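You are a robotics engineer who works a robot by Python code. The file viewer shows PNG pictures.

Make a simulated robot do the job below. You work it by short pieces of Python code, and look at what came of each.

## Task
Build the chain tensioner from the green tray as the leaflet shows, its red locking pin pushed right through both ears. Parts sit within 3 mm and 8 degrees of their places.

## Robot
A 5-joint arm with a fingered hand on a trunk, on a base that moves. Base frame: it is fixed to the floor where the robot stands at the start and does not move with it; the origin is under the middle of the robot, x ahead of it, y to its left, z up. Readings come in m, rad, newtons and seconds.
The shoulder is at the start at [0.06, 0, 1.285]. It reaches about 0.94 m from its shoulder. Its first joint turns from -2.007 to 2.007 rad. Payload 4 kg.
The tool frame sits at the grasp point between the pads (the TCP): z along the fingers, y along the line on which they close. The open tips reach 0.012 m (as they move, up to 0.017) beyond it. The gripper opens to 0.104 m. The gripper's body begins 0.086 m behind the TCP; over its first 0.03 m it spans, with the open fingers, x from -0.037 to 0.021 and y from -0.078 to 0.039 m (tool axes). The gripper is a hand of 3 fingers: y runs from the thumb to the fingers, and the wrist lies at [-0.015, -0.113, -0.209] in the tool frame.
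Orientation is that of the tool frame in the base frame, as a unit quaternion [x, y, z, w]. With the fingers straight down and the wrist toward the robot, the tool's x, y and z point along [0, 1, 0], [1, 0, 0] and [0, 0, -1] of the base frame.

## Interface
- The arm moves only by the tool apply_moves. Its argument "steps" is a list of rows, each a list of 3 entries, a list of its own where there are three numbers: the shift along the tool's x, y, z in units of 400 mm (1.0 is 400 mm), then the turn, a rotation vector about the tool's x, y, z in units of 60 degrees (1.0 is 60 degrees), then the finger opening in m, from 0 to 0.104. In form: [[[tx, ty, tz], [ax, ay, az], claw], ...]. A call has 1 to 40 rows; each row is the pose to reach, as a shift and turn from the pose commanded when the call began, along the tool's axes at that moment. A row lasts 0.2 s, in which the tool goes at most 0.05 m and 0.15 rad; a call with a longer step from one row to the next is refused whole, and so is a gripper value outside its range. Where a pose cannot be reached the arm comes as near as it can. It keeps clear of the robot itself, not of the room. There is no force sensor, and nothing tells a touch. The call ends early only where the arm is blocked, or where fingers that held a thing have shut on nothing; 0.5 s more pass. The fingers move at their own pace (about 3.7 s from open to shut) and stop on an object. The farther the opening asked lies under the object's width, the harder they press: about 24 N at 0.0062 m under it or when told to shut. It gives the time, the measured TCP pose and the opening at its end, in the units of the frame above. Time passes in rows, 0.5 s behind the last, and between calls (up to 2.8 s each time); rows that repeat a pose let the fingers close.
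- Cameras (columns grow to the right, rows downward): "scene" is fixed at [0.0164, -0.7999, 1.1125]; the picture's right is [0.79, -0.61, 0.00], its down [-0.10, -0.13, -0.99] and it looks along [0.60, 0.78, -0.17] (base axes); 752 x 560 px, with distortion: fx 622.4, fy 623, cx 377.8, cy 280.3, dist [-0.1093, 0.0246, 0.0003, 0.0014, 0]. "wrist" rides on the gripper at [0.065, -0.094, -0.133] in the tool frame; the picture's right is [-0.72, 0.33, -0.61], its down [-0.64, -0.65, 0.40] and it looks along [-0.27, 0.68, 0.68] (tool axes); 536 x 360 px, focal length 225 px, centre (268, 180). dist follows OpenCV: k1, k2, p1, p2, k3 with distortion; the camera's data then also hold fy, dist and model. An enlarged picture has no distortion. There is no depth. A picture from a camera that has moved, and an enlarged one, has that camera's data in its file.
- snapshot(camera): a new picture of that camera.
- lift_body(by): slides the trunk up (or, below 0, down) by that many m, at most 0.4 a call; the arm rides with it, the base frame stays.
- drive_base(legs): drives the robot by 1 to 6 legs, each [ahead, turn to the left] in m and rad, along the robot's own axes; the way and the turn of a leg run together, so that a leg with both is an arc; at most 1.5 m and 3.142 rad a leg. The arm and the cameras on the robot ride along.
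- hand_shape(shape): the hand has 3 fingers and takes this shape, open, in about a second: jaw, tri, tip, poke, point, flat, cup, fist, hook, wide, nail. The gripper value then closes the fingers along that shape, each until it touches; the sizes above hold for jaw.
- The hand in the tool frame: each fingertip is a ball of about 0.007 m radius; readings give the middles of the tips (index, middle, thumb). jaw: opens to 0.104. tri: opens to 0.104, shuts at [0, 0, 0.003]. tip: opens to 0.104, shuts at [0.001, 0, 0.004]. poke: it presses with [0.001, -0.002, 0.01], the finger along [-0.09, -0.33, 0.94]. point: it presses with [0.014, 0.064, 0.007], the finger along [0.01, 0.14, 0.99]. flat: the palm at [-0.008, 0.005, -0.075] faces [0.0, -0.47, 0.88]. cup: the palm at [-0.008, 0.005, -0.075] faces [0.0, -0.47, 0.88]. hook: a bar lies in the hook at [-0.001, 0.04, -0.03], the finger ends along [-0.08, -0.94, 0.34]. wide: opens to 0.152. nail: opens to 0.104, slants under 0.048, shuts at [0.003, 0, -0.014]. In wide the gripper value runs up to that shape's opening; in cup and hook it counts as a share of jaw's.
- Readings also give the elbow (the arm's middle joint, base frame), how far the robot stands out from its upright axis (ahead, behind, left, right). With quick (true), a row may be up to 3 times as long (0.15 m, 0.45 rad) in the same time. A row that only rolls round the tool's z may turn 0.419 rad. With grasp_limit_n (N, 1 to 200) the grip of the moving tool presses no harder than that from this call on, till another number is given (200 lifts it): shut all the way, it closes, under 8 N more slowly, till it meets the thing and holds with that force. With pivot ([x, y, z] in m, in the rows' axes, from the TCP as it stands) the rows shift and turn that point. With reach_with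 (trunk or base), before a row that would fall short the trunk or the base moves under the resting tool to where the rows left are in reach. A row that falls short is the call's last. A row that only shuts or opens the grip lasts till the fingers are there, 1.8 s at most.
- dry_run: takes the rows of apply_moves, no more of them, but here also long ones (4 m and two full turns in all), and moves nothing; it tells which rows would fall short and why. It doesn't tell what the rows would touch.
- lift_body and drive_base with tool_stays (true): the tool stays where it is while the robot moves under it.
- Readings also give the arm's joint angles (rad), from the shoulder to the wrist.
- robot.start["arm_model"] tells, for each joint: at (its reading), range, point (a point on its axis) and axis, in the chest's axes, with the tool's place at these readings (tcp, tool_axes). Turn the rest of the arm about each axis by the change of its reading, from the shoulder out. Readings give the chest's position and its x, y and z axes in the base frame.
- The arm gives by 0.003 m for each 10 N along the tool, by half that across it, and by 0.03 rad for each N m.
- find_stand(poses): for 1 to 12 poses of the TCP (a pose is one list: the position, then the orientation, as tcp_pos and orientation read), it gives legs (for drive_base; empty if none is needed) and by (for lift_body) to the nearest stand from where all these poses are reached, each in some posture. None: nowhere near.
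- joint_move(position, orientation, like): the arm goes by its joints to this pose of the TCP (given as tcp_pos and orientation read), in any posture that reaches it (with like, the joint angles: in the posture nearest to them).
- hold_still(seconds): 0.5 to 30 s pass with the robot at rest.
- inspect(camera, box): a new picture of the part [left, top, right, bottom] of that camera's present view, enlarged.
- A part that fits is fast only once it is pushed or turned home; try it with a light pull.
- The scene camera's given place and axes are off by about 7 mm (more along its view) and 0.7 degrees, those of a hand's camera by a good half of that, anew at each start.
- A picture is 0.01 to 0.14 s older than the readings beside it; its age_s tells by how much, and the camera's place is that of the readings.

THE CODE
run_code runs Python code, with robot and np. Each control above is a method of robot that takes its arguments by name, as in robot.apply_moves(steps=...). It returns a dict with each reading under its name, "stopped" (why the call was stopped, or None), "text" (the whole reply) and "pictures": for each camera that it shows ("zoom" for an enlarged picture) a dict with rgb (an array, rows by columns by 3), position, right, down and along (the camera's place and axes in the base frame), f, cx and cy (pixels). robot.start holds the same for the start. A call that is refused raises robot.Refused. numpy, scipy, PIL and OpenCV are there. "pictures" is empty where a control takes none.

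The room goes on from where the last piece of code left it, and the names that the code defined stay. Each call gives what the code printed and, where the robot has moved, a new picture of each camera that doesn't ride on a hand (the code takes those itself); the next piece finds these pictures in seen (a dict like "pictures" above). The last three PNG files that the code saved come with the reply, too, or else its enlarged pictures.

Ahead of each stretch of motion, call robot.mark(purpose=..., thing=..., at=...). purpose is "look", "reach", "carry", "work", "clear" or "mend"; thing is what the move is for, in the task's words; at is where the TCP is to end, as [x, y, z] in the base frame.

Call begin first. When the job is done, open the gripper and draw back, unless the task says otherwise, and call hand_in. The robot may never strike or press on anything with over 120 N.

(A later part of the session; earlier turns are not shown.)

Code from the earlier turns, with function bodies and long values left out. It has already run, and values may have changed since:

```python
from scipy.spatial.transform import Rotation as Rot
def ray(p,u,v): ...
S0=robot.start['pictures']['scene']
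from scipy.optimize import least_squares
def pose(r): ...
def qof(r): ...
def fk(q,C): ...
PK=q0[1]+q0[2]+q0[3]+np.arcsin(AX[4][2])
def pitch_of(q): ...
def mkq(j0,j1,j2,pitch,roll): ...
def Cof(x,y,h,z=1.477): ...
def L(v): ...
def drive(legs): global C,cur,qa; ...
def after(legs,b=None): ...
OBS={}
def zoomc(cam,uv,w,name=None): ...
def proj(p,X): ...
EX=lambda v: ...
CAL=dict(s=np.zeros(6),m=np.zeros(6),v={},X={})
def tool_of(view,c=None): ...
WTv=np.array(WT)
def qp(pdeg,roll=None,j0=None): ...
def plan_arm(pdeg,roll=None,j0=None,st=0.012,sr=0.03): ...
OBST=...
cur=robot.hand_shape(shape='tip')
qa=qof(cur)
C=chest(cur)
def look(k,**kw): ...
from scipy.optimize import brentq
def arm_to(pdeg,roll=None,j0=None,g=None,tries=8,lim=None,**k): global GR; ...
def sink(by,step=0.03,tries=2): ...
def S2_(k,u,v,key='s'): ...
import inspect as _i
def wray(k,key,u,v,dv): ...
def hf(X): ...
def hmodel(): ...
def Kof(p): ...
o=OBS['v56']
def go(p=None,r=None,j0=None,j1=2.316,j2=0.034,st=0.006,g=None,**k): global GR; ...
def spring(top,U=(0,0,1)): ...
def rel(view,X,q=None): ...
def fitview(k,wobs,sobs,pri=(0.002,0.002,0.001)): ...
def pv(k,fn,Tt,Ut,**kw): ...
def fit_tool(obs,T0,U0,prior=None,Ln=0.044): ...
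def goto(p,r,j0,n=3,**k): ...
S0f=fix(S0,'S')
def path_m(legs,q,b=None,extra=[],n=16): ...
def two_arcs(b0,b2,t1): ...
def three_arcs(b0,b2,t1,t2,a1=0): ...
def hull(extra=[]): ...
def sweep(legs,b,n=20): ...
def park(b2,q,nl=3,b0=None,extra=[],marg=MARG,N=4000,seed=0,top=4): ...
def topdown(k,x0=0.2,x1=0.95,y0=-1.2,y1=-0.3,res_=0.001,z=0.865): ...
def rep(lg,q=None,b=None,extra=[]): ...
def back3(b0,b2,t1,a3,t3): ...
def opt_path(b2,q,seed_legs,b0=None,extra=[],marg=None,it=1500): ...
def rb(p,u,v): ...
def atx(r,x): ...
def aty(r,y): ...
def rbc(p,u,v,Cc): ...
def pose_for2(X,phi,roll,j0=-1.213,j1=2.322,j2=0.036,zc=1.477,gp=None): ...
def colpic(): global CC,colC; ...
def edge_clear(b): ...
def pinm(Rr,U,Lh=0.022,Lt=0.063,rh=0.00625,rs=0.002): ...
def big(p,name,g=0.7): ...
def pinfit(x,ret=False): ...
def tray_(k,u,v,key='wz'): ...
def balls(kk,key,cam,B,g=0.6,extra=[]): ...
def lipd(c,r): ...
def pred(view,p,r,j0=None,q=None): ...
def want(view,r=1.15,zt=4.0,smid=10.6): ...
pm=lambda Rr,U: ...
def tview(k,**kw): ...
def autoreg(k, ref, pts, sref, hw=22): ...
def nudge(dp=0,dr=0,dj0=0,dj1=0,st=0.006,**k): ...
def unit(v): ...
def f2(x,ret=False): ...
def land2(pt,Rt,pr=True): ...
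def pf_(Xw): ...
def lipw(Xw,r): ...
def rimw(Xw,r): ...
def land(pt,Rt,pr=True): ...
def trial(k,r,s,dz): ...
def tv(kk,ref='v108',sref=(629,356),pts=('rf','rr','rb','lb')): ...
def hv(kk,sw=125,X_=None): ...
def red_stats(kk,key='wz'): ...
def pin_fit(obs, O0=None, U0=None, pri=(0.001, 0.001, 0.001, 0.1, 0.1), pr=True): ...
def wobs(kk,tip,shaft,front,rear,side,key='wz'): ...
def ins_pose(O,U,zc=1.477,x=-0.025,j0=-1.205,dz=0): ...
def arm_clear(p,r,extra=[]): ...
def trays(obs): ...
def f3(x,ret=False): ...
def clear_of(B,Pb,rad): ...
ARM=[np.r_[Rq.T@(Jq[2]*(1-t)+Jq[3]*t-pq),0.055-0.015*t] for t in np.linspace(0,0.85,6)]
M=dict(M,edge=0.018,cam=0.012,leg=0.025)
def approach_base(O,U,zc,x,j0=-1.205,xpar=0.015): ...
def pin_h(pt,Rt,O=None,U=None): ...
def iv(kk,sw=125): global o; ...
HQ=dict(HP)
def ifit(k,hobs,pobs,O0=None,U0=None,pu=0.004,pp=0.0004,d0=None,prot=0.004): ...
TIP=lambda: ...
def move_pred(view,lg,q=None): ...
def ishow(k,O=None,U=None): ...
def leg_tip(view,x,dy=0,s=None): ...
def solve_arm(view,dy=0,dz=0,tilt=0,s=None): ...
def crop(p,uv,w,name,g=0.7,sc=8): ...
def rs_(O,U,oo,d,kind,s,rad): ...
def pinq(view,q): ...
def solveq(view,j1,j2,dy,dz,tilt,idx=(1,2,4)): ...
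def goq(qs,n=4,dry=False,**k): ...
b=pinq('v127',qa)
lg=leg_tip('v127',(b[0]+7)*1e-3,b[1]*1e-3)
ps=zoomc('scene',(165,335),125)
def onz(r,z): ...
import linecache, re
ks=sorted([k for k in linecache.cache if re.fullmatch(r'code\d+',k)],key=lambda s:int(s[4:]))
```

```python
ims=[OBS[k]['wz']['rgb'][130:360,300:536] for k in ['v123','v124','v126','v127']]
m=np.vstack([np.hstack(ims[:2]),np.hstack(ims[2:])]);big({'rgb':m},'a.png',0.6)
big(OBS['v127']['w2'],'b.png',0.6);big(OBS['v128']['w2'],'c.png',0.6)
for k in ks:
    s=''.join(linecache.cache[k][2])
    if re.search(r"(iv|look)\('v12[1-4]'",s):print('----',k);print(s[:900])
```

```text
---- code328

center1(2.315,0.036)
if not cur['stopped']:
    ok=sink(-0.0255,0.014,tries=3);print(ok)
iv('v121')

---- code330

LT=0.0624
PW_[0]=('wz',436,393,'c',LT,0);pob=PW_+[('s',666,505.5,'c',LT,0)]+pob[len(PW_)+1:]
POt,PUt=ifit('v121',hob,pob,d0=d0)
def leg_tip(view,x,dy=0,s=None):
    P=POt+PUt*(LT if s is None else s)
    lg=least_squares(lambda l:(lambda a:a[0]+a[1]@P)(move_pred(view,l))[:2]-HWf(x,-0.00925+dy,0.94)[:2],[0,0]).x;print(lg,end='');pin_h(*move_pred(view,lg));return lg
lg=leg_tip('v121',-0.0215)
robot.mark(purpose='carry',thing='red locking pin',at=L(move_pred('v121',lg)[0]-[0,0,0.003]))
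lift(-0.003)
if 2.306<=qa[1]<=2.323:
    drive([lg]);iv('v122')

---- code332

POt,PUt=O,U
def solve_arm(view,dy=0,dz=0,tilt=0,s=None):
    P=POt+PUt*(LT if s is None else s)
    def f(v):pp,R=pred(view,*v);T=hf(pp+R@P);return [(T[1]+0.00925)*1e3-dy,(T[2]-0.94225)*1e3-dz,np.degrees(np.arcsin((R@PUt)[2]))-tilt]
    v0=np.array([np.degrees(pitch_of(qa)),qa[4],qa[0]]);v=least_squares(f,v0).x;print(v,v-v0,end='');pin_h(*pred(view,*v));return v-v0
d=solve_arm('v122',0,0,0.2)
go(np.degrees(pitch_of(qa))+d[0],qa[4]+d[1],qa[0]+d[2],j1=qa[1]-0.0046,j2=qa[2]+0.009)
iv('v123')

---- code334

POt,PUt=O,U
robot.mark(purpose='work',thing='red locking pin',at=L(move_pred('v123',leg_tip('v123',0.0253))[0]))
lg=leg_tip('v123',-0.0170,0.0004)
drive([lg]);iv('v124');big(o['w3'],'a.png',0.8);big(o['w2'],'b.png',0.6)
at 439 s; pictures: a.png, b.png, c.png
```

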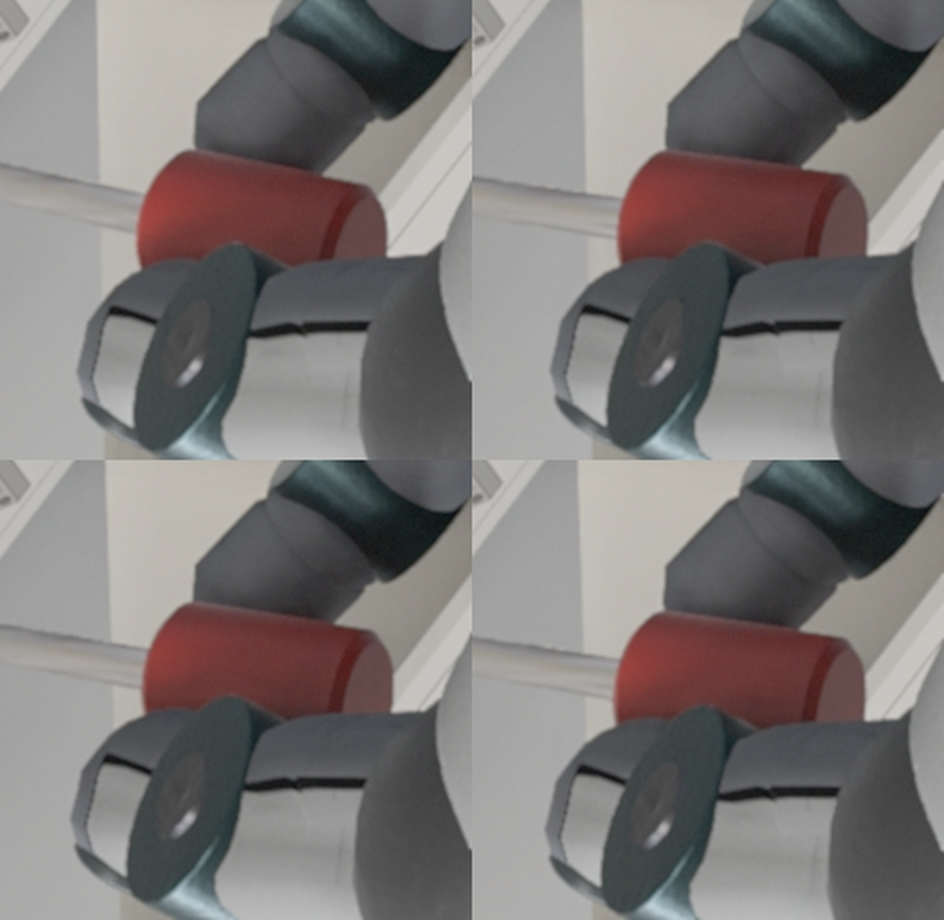

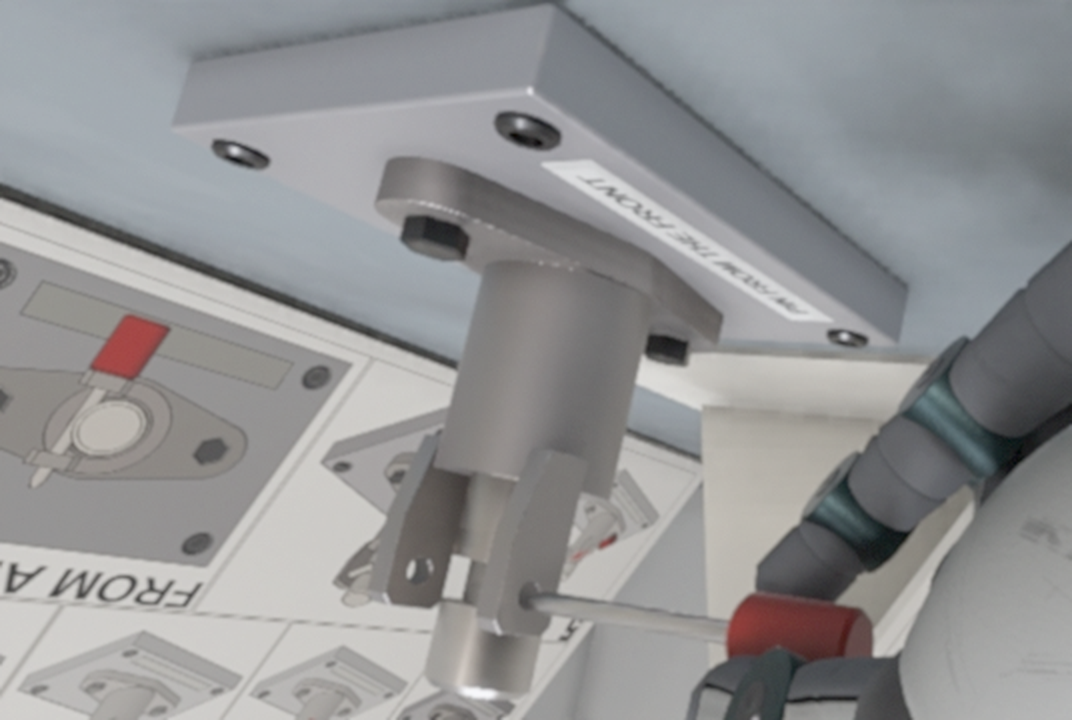

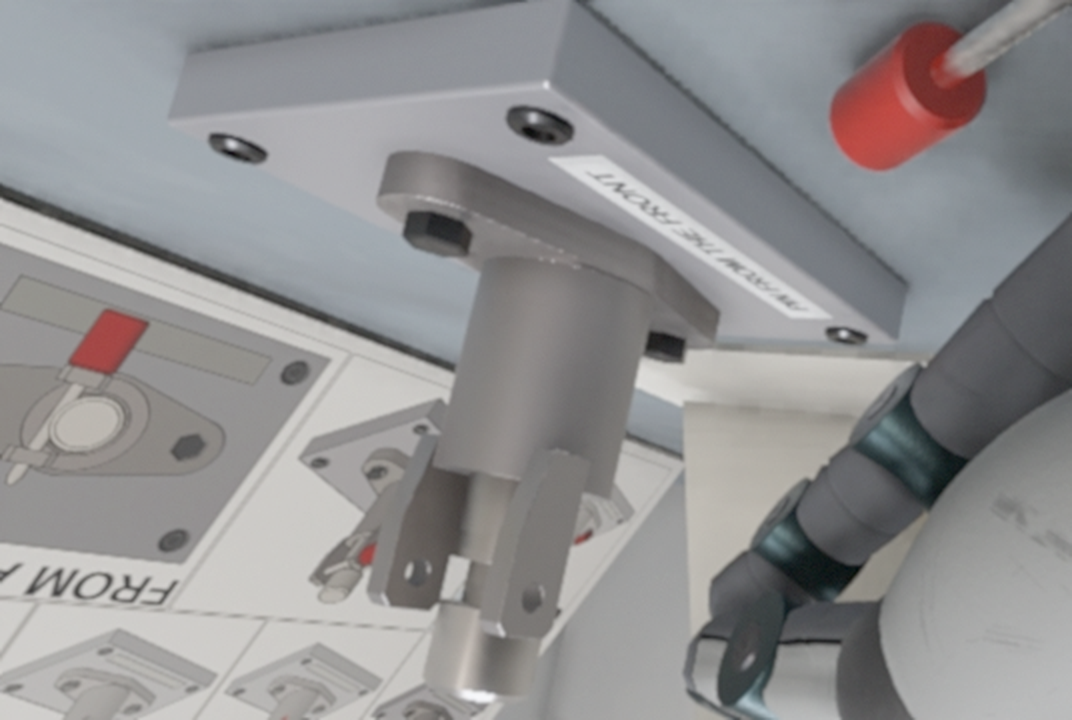

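```python
def hreg(k,hobs,d0,prot=0.002,pr=True):
    tool_of(k)
    def f(d):
        r=[]
        for n,key,u,v in hobs:oo,dd=wray(k,key,u,v,d);r+=list(np.cross(HQ[n]-oo,unit(dd))*(2 if n[0]=='h' else 1))
        return np.r_[np.array(r)/0.00015,(d-d0)[:3]/0.003,(d-d0)[3:]/prot]
    s=least_squares(f,d0,x_scale=1e-3);CAL['v'][k]=s.x
    if pr:print(k,'dv',s.x,'rms',np.sqrt((s.fun[:-6]**2).mean())*0.15)
d0=CAL['v']['v126'].copy()
hreg('v126',[('FR','w2',528,129.5),('RR','w2',241,152.5),('FL','w2',846,335),('h1','w3',626.6,391),('h2','w3',359,331),('ebr','w3',684,37)],d0)
hreg('v127',[('FR','w2',527,132),('RR','w2',240,155),('FL','w2',847,338),('h1','w3',626,388),('h2','w3',357.5,328),('ebr','w3',682,34)],d0)
hreg('v128',[('FR','w2',540,126),('RR','w2',237,149),('FL','w2',846,335.5),('h1','w3',623,382),('h2','w3',342,319.5),('ebr','w3',677,20)],d0)
for k in ['v126','v127','v128']:pin_h(*tool_of(k));print(hf(tool_of(k)[0]))
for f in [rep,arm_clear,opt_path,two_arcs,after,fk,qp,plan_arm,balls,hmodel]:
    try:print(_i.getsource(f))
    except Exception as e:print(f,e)
print(type(OBST),type(ARM),type(M))
```

```text
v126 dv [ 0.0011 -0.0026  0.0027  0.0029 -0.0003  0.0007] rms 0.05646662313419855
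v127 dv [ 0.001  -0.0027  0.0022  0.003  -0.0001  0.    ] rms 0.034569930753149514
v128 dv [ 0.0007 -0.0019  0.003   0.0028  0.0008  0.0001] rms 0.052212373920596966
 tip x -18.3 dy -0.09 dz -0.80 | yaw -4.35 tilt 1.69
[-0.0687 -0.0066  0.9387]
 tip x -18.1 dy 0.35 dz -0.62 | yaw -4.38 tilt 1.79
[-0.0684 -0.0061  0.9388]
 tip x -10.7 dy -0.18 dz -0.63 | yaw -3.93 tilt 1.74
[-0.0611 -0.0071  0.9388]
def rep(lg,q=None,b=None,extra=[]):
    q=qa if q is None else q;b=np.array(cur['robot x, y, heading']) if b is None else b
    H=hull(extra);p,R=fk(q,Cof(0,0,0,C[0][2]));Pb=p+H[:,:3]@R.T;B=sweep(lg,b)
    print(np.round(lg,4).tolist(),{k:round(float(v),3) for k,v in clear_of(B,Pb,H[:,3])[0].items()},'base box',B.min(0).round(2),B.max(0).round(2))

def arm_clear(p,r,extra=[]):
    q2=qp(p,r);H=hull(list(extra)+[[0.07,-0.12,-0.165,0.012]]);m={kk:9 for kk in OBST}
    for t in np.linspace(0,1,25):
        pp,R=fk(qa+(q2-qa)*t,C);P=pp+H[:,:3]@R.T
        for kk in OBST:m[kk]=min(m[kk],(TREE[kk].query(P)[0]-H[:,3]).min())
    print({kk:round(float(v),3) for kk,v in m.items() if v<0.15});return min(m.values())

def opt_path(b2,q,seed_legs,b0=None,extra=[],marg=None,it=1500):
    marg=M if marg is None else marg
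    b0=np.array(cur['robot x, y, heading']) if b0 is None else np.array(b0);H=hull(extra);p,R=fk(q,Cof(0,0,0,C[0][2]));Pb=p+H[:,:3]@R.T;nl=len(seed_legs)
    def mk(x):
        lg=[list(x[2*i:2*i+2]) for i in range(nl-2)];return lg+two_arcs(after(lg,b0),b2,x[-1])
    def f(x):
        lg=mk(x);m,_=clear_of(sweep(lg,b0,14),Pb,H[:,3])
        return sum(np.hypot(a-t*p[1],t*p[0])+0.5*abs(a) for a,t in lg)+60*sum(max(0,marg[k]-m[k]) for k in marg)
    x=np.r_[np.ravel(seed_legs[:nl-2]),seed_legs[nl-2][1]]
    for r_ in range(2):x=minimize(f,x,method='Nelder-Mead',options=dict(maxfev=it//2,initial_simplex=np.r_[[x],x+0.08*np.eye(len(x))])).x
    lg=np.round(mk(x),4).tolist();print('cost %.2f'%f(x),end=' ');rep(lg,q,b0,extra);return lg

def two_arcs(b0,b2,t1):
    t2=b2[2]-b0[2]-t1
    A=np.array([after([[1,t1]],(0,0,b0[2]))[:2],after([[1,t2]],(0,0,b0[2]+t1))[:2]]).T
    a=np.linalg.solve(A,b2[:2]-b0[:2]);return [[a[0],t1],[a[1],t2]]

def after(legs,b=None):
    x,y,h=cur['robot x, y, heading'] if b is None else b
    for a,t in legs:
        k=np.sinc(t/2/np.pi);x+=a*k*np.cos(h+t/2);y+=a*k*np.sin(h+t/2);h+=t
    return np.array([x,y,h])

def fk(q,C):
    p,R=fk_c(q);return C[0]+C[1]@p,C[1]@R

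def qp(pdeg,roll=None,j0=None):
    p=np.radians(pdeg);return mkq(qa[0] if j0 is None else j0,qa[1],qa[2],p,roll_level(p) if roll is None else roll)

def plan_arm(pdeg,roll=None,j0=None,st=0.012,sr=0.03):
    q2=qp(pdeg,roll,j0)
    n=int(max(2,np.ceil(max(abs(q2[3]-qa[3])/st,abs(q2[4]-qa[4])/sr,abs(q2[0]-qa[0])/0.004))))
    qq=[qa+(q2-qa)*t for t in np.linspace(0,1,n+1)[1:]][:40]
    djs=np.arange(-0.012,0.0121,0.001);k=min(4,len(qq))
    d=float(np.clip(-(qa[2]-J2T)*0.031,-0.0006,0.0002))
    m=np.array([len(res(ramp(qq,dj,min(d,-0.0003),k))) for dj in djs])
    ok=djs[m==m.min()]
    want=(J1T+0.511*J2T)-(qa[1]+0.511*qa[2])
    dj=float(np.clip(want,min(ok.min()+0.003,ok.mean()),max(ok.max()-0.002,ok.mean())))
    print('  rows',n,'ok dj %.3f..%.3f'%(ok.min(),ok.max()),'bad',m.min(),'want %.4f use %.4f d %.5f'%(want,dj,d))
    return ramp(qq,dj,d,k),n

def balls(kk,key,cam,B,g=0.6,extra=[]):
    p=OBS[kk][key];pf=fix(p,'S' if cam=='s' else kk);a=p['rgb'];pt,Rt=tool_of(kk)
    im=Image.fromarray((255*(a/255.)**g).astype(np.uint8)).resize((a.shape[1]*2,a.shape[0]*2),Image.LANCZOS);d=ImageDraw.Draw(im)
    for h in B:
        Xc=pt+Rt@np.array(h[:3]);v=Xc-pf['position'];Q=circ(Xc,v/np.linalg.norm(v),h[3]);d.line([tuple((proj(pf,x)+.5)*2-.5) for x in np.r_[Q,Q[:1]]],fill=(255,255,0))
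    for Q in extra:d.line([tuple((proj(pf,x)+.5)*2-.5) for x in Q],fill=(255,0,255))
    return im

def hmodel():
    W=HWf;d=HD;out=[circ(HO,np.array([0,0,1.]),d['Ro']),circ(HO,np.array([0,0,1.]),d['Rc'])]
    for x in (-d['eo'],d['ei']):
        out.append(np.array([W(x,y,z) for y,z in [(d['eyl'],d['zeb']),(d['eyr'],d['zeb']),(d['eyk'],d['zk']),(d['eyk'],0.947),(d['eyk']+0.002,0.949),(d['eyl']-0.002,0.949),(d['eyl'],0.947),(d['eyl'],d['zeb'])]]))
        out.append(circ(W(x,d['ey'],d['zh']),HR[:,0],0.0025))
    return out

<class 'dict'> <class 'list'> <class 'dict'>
at 439 s; pictures: none, as the robot has not moved
```

```python
for k,v in OBST.items():print(k,np.array(v).shape,np.array(v).min(0).round(3),np.array(v).max(0).round(3))
print(M);print(ARM)
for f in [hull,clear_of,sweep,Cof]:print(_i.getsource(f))
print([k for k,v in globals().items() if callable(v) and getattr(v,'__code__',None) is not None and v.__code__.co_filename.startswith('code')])
print(WTv,PK,fk(qa,C)[0]+fk(qa,C)[1]@WTv)
hs=np.array([OBS[k]['r']['robot x, y, heading'] for k in OBS if 'r' in OBS[k]]);print(hs.min(0),hs.max(0));print(np.unique(hs.round(1),axis=0))
big(robot.snapshot(camera='wrist')['pictures']['wrist'],'a.png',0.7);big(robot.snapshot(camera='scene')['pictures']['scene'],'b.png',0.7)
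```

```text
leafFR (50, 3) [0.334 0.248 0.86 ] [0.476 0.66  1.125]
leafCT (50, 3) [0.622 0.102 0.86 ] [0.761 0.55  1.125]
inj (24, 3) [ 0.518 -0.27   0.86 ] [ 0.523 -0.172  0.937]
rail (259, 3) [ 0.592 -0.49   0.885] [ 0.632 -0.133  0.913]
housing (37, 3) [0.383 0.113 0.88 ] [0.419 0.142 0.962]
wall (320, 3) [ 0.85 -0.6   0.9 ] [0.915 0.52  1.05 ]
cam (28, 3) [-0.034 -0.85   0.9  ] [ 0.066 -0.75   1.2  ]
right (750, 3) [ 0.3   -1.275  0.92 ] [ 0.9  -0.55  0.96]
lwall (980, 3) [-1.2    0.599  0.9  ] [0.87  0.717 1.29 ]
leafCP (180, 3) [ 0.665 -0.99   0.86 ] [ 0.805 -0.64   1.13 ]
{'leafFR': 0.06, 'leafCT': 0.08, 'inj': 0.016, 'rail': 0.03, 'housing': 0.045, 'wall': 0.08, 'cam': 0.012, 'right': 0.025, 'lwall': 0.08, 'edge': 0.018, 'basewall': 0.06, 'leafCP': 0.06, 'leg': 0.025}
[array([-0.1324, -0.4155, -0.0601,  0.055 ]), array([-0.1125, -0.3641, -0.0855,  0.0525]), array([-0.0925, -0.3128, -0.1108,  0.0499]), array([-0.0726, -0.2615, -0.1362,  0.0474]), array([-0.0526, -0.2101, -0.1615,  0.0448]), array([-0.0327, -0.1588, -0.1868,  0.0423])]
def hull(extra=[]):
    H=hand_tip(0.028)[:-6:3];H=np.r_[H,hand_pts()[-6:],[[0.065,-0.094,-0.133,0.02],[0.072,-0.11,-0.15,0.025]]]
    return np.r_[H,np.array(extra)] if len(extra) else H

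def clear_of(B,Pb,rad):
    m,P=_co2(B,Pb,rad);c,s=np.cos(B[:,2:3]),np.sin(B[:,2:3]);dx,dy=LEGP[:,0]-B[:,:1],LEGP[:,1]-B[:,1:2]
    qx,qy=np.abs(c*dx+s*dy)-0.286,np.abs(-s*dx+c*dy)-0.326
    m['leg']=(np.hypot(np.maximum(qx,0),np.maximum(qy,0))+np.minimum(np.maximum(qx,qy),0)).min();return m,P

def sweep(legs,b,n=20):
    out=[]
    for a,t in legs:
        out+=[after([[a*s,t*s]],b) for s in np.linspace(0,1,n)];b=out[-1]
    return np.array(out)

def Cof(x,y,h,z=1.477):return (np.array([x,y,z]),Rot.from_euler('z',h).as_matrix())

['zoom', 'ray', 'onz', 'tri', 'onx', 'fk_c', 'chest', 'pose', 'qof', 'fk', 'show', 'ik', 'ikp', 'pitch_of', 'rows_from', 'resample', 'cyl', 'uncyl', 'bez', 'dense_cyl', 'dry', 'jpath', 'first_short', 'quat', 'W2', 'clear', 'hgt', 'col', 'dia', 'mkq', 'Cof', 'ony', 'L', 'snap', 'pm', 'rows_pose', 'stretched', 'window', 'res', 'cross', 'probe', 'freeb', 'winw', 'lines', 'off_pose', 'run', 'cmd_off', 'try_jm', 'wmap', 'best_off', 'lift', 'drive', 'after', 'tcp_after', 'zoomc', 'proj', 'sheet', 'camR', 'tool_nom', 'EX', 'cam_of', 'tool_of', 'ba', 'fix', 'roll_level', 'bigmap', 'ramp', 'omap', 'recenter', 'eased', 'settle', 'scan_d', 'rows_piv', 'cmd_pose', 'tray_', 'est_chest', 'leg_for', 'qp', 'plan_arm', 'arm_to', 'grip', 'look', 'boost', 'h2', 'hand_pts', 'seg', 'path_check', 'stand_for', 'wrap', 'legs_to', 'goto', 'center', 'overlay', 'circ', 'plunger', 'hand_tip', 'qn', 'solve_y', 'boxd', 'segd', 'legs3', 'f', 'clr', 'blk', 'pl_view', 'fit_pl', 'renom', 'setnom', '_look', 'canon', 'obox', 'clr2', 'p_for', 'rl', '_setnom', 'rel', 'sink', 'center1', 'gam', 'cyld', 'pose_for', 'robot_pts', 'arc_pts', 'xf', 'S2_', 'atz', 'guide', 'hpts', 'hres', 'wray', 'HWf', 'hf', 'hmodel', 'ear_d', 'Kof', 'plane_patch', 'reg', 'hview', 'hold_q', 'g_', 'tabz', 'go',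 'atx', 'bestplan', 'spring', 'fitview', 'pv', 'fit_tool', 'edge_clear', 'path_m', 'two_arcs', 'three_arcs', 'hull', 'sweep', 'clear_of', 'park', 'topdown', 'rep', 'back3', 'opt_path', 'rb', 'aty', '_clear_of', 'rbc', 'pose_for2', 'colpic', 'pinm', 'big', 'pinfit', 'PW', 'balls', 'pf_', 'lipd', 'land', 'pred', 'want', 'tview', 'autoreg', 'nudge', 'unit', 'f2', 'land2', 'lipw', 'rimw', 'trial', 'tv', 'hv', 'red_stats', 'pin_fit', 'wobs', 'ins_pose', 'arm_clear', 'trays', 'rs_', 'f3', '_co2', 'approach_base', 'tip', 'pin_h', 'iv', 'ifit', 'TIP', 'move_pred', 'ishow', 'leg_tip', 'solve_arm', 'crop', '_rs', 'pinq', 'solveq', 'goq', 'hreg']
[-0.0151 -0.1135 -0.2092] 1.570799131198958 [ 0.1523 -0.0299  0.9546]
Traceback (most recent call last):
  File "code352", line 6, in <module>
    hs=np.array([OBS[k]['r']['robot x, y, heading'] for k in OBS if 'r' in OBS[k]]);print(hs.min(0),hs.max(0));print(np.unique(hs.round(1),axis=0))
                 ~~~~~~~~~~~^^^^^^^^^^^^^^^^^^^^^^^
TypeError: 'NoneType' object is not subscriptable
at 439 s; pictures: none, as the robot has not moved
```

```python
Ctop=Cof(0,0,0,1.477+0.002)
TH=np.array([-0.0005,-0.014,0.003]);IX=np.array([0.0005,0.012,0.004])
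def low_q(r,zt=0.8685,th=TH,Cc=Ctop,j1=2.315,j2=0.036,j0=-1.211):
    from scipy.optimize import brentq
    p=brentq(lambda p:(lambda a:(a[0]+a[1]@th)[2])(fk(mkq(j0,j1,j2,p,r),Cc))-zt,0,1.2);return mkq(j0,j1,j2,p,r)
for r in [-1.3,-1.2,-1.1,-1.0,-0.9,-0.8,-0.6,-0.4,-0.2,0]:
    q=low_q(r);p,R=fk(q,Ctop);P=R@unit(IX-TH);Uh=unit(np.cross(P,[0,0,1]));Ut=R.T@Uh
    cam=[(p+R@np.array(c[:3]))[2]-c[3]-0.86 for c in [[0.065,-0.094,-0.133,0.02],[0.072,-0.11,-0.15,0.025]]]
    print(r,'pitch %.1f tau %.1f pin az in base %.1f'%(np.degrees(pitch_of(q)),np.degrees(np.arcsin(P[2])),np.degrees(np.arctan2(Uh[1],Uh[0]))),Ut.round(2),'tcp',p.round(3),'cam',np.round(cam,3),(R@[0.072,-0.11,-0.15]).round(3))
```

```text
-1.3 pitch 27.6 tau -8.2 pin az in base 29.2 [-0.51 -0.01  0.86] tcp [0.335 0.645 0.868] cam [0.01  0.009] [-0.089 -0.176  0.025]
-1.2 pitch 26.5 tau -3.6 pin az in base 26.9 [-0.55 -0.01  0.83] tcp [0.333 0.647 0.87 ] cam [0.01  0.008] [-0.096 -0.173  0.024]
-1.1 pitch 25.5 tau 0.8 pin az in base 24.4 [-0.59 -0.01  0.81] tcp [0.33  0.649 0.871] cam [0.011 0.009] [-0.101 -0.17   0.023]
-1.0 pitch 24.6 tau 5.1 pin az in base 21.8 [-0.63 -0.01  0.77] tcp [0.328 0.651 0.872] cam [0.012 0.01 ] [-0.107 -0.167  0.023]
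-0.9 pitch 23.8 tau 9.1 pin az in base 19.1 [-0.68 -0.    0.73] tcp [0.325 0.653 0.873] cam [0.015 0.013] [-0.111 -0.164  0.025]
-0.8 pitch 23.0 tau 13.0 pin az in base 16.1 [-0.73  0.    0.69] tcp [0.322 0.655 0.874] cam [0.018 0.016] [-0.116 -0.16   0.027]
-0.6 pitch 21.9 tau 19.7 pin az in base 9.2 [-0.82  0.01  0.57] tcp [0.316 0.659 0.876] cam [0.027 0.025] [-0.123 -0.154  0.034]
-0.4 pitch 21.4 tau 24.8 pin az in base 1.2 [-0.91  0.02  0.42] tcp [0.309 0.663 0.877] cam [0.037 0.036] [-0.127 -0.147  0.044]
-0.2 pitch 21.4 tau 28.0 pin az in base -8.1 [-0.97  0.03  0.23] tcp [0.302 0.666 0.878] cam [0.05 0.05] [-0.129 -0.141  0.057]
0 pitch 21.9 tau 28.9 pin az in base -18.1 [-1.    0.04  0.02] tcp [0.295 0.668 0.878] cam [0.064 0.065] [-0.128 -0.135  0.072]
at 439 s; pictures: none, as the robot has not moved
```

```python
sc=seen['scene'] if 'scene' in seen else S0
for uv in [(264,377),(327,358),(506,495),(577,452)]:print(onz(ray(S0f,*uv),0.872).round(3))
print('plate FR top',hf(onz(S2_('v128',1225,527,'sp'),0.874)),'bottom',hf(onz(S2_('v128',1225,627,'sp'),0.86)))
PR_,PU_=np.array([0.3267,0.092,0.8669]),unit(np.array([-0.758,-0.653,0]))
robot.mark(purpose='mend',thing='red locking pin',at=[0.280,0.080,0.885])
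ok=sink(0.0415,0.014,tries=3);print(ok,qa,cur['trunk travel left (down, up)'])
```

```text
[ 0.345 -0.165  0.872]
[ 0.446 -0.145  0.872]
[ 0.364 -0.518  0.872]
[ 0.469 -0.507  0.872]
plate FR top [-0.0438 -0.0588  0.874 ] bottom [-0.043  -0.0558  0.86  ]
lift 0.013833333333333335 [-1.211  2.316  0.031 -0.597 -2.679] [0.3395, 0.1179, 0.9517] [-0.2581, -0.3598, 1.4494] [-0.962, 0.028] []
lift 0.01375 [-1.211  2.314  0.037 -0.599 -2.679] [0.3398, 0.119, 0.9645] [-0.2567, -0.3606, 1.462] [-0.975, 0.015] []
lift 0.0072499999999999995 [-1.211  2.314  0.037 -0.599 -2.679] [0.3397, 0.1188, 0.9646] [-0.257, -0.3608, 1.462] [-0.976, 0.014] ["stopped: the arm was blocked (arm near the robot's body); the commanded pose is now the measured one"]
lift 0.0135 [-1.211  2.313  0.038 -0.6   -2.679] [0.3396, 0.1175, 0.9777] [-0.2561, -0.3599, 1.4766] [-0.989, 0.001] []
True [-1.211  2.313  0.038 -0.6   -2.679] [-0.989, 0.001]
at 443 s; pictures: scene
```

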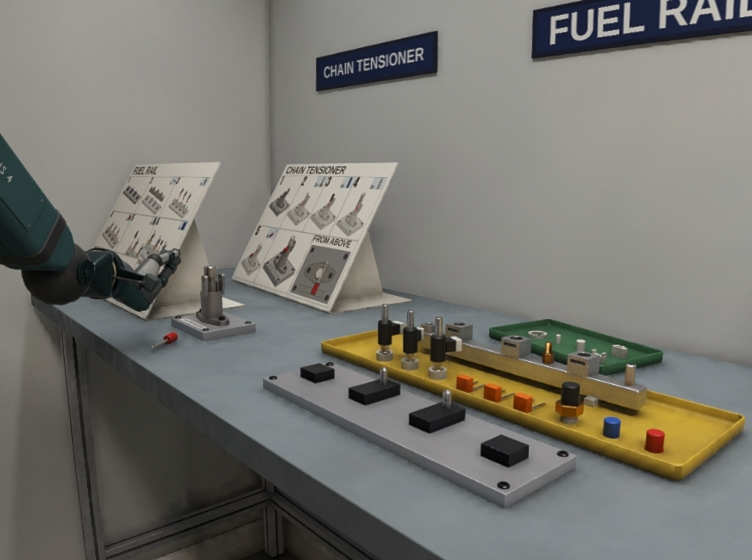

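```python
offs=[]
for k in ['v123','v124','v126','v127','v128']:
    r_=OBS[k]['r'];b=r_['robot x, y, heading'];Cc=Cof(*b,1.478-r_['trunk travel left (down, up)'][1]);p,R=fk(qof(r_),Cc);pt,Rt=tool_of(k)
    offs.append(np.r_[pt-p,Rot.from_matrix(Rt@R.T).as_rotvec()]);print(k,offs[-1].round(4),(pt-r_['tcp_pos']).round(4))
OFF=np.mean(offs,0)
def P_(q=None,legs=(),b=None):
    b=after(list(legs),b);p,R=fk(qa if q is None else q,Cof(*b,1.478-cur['trunk travel left (down, up)'][1]));return p+OFF[:3],EX(OFF[3:])@R
def at_(v,*a,**k):p,R=P_(*a,**k);return p+R@np.array(v)
def q_z(r,z,v,j0=None,j1=None,j2=None):
    mk=lambda p:mkq(qa[0] if j0 is None else j0,qa[1] if j1 is None else j1,qa[2] if j2 is None else j2,p,r)
    return mk(brentq(lambda p:at_(v,mk(p))[2]-z,-0.3,1.2))
def leg_to(v,xy,q=None,legs=()):return least_squares(lambda l:at_(v,q,list(legs)+[l])[:2]-np.array(xy)[:2],[0,0]).x
THc=np.array([0,-0.0079,0.003]);IXc=np.array([0.0018,0.0044,0.0034])
qh=q_z(-1.0,0.880,THc,j1=2.316,j2=0.036);nrm=np.array([-0.653,0.758,0])
lg=leg_to(THc,PR_+PU_*0.046+nrm*0.016,q_z(-1.0,0.8695,THc,j1=2.316,j2=0.036));print(lg,qh,np.degrees(pitch_of(qh)));rep([lg])
```

```text
v123 [ 0.0008 -0.0081 -0.0001  0.0044 -0.0003 -0.0027] [ 0.0009 -0.0039  0.0019]
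v124 [ 0.003  -0.0054  0.0009  0.001   0.0052 -0.006 ] [ 0.0008 -0.0031  0.0014]
v126 [ 0.0016 -0.004   0.0007  0.0024  0.0005 -0.0014] [ 0.0013 -0.0037  0.0008]
v127 [ 0.0013 -0.004  -0.      0.0022  0.0009 -0.0019] [ 0.0013 -0.0037  0.0008]
v128 [ 0.0038 -0.0039  0.      0.002   0.0019 -0.0051] [-0.0005 -0.0029  0.0008]
[-0.0684 -0.0722] [-1.211  2.316  0.036 -0.418 -1.   ] 20.809058263521518
[[-0.0684, -0.0722]] {'leafFR': 0.118, 'leafCT': 0.291, 'inj': 0.269, 'rail': 0.337, 'housing': 0.04, 'wall': 0.36, 'cam': 0.36, 'right': 0.36, 'lwall': 0.36, 'leafCP': 0.36, 'edge': 0.505, 'basewall': 0.553, 'leg': 0.358} base box [-0.32 -0.36 -0.49] [-0.26 -0.33 -0.42]
at 443 s; pictures: none, as the robot has not moved
```

```python
drive([lg])
ok=arm_to(np.degrees(pitch_of(qh)),-1.0,tries=4,sr=0.045);print(ok)
def pv2(k,ww=150):
    global o
    pt,Rt=pose(cur);o=look(k,wuv=(250,215),ww=ww,suv=proj(S0f,np.array([PR_[0],PR_[1]-0.01,0.88])),sw=125)
    big(o['w'],'a.png',0.7);big(o['wz'],'b.png',0.7);big(o['s'],'c.png',0.7);print('thumb',at_(THc).round(4),cur['fingertips'])
pv2('v129')
```

```text
drive [-0.3209, -0.3327, -0.5] [-1.213  2.313  0.038 -0.6   -2.679] [0.3106, 0.1039, 0.9793] [] dt 1.7
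  rows 38 ok dj 0.000..0.006 bad 0 want -0.0010 use 0.0030 d -0.00012
[-1.213  2.313  0.044 -0.422 -1.005] pitch 20.9 [0.2847, 0.09, 0.8827] 0.0 []
True
thumb [0.2872 0.0741 0.8792] [[0.0028, 0.0016, 0.0036], [-0.009, -0.0038, -0.0529], [-0.0006, -0.0099, 0.002]]
at 453 s; pictures: scene, a.png, b.png, c.png
```

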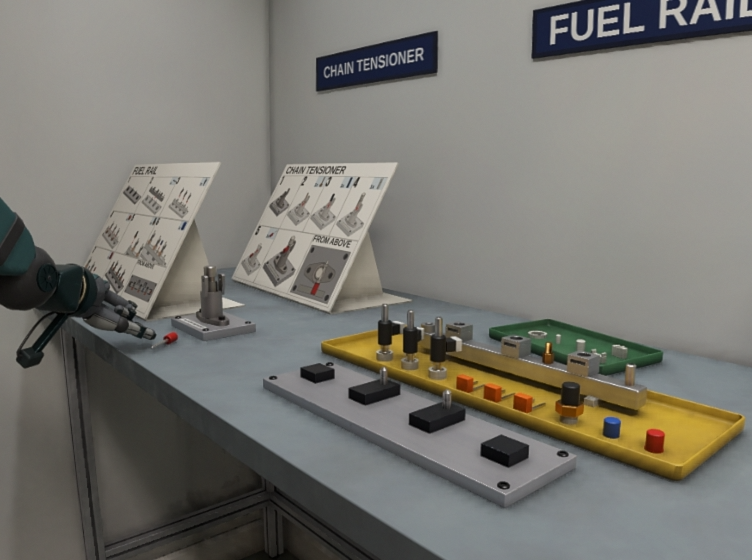

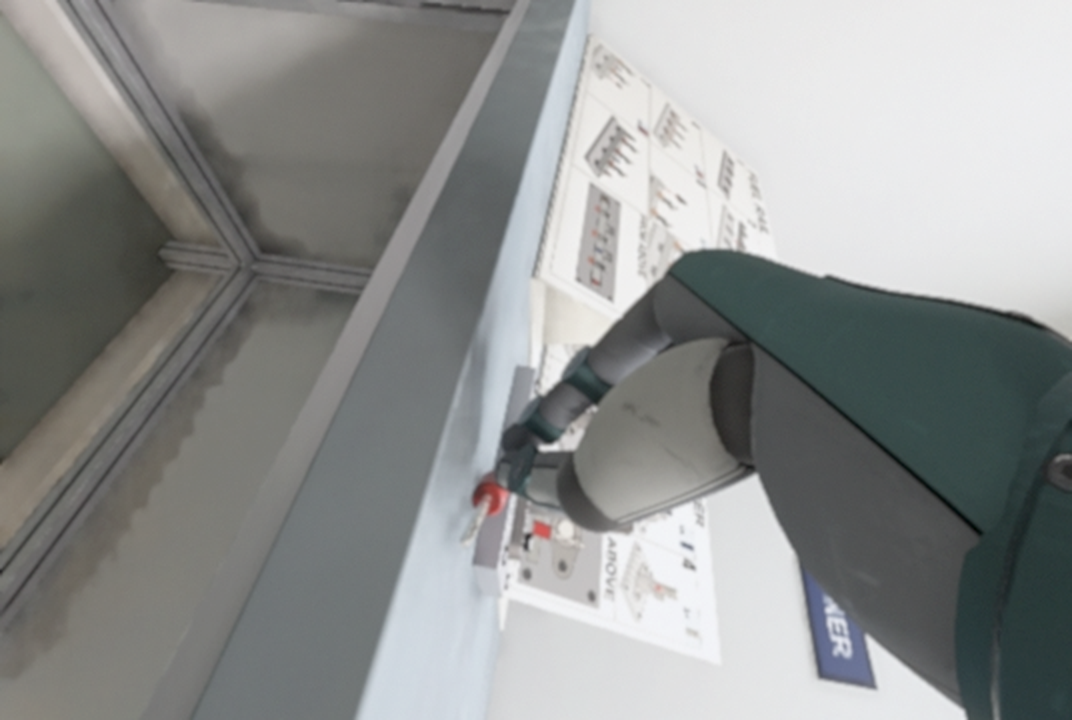

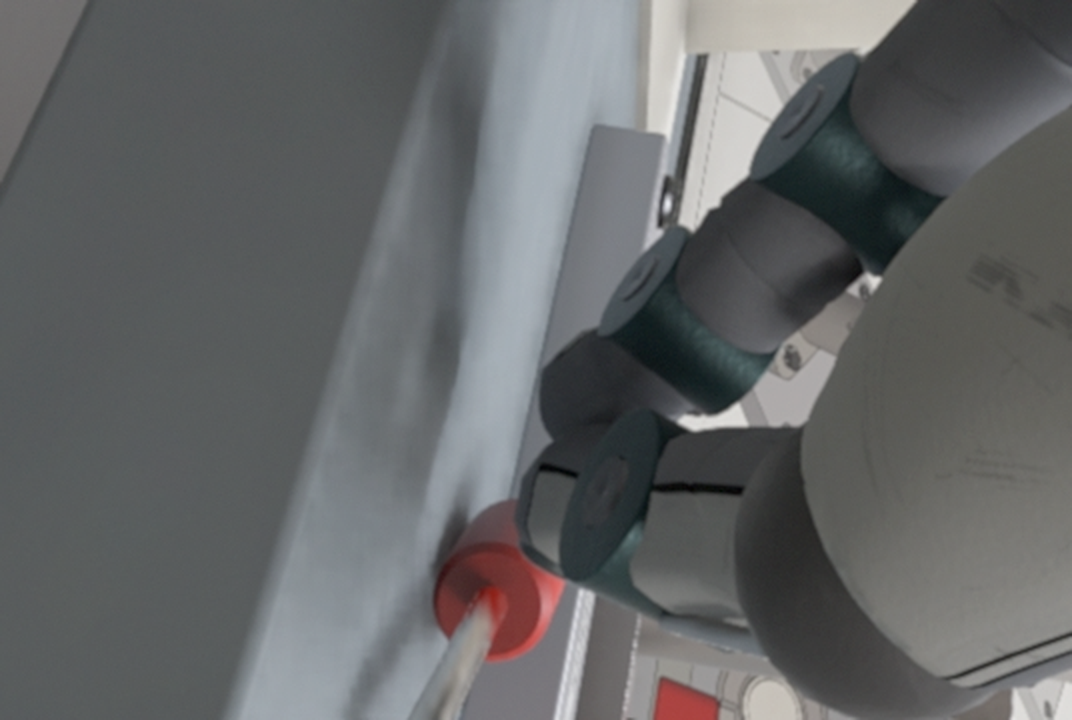

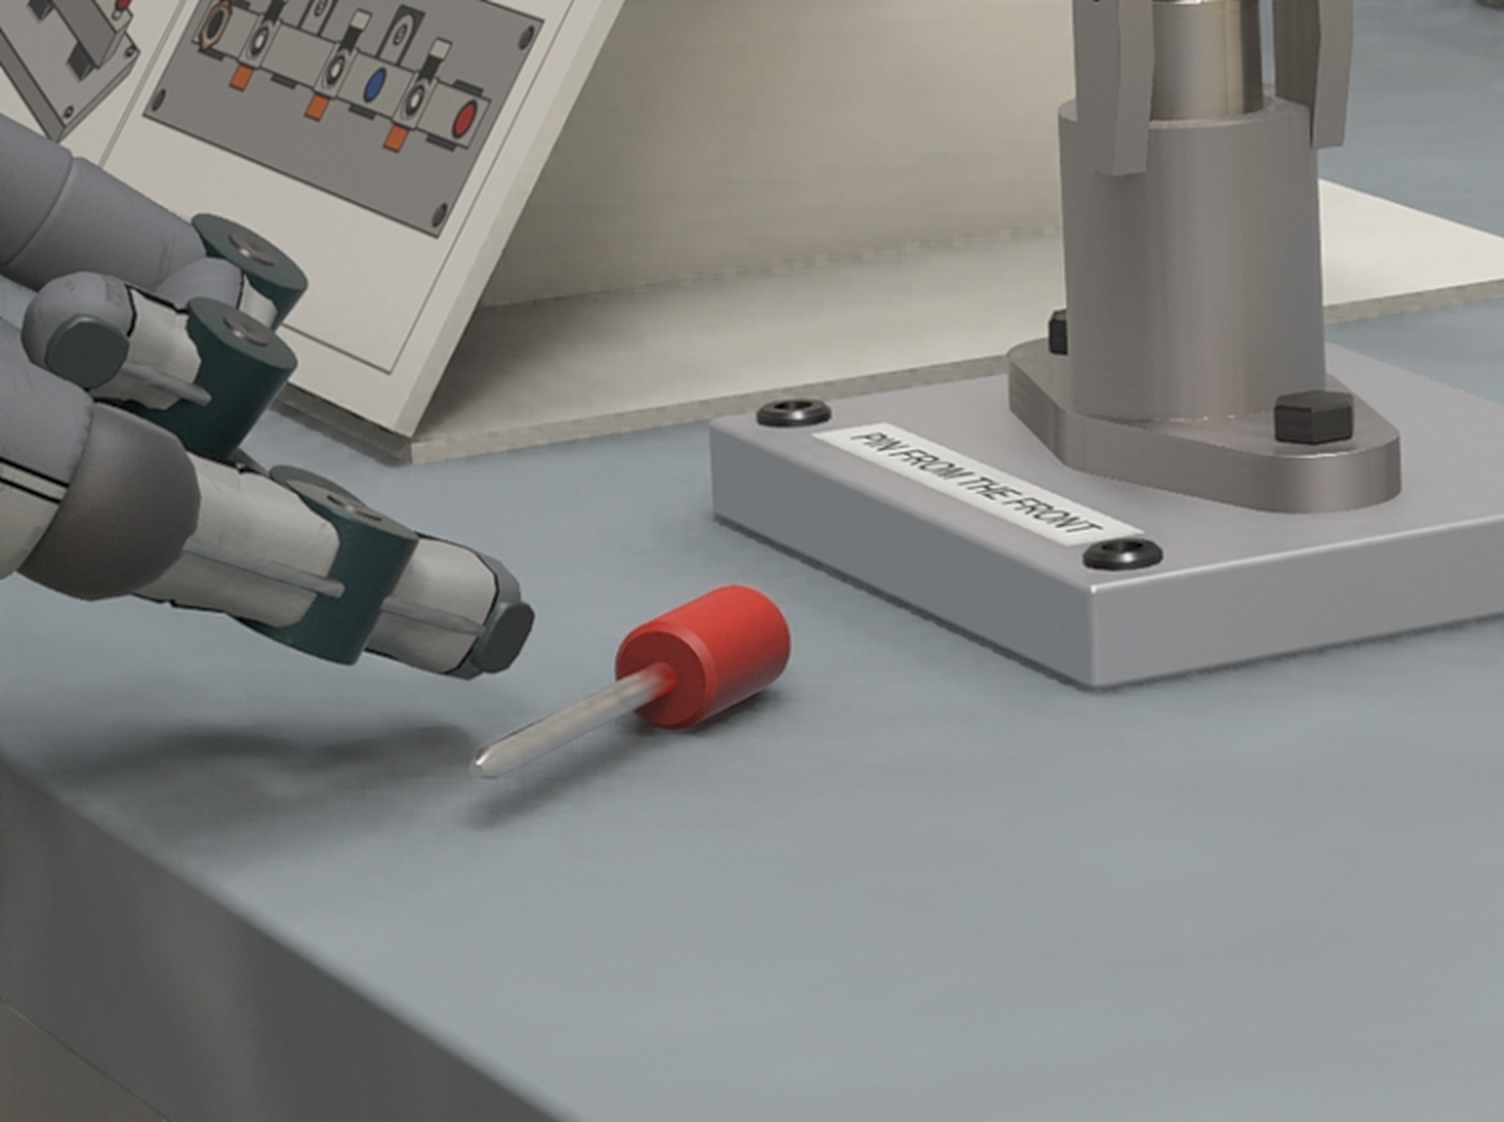

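```python
def ony_(r,y):oo,d=r;return oo+d*(y-oo[1])/d[1]
THc=np.array([-0.0003,-0.0095,0.0027]);IXc=np.array([0.002,0.002,0.0036])
X=ony_(S2_('v129',468,612),at_(THc)[1]);print(X,at_(THc))
dz=X[2]-at_(THc)[2]
q=q_z(-1.0,0.8695-dz,THc,j1=2.316,j2=0.038);print(q,at_(THc,q))
robot.mark(purpose='mend',thing='red locking pin',at=L(P_(q)[0]))
go(np.degrees(pitch_of(q)),-1.0,j1=2.316,j2=0.038,st=0.008);print(cur['stopped'])
pv2('v130')
balls('v130','s','s',[list(THc)+[0.008],list(IXc)+[0.0062]]).save('c.png')
```

```text
[0.2864 0.0724 0.8806] [0.2869 0.0724 0.8793]
[-1.213   2.316   0.038  -0.3633 -1.    ] [0.2815 0.068  0.8682]
[-1.213  2.306  0.056 -0.393 -0.995] pitch 22.8 [0.2819, 0.0894, 0.8749] 0.0 ["out of reach, approached as far as the arm can: row 7 (row 7: the arm would meet the robot's body; short by 0.003 m and 0.017 rad)"]
None
thumb [0.284  0.0704 0.8724] [[0.0032, 0.0018, 0.0036], [-0.009, -0.0038, -0.0529], [-0.0006, -0.0099, 0.002]]
at 454 s; pictures: scene, a.png, b.png, c.png
```

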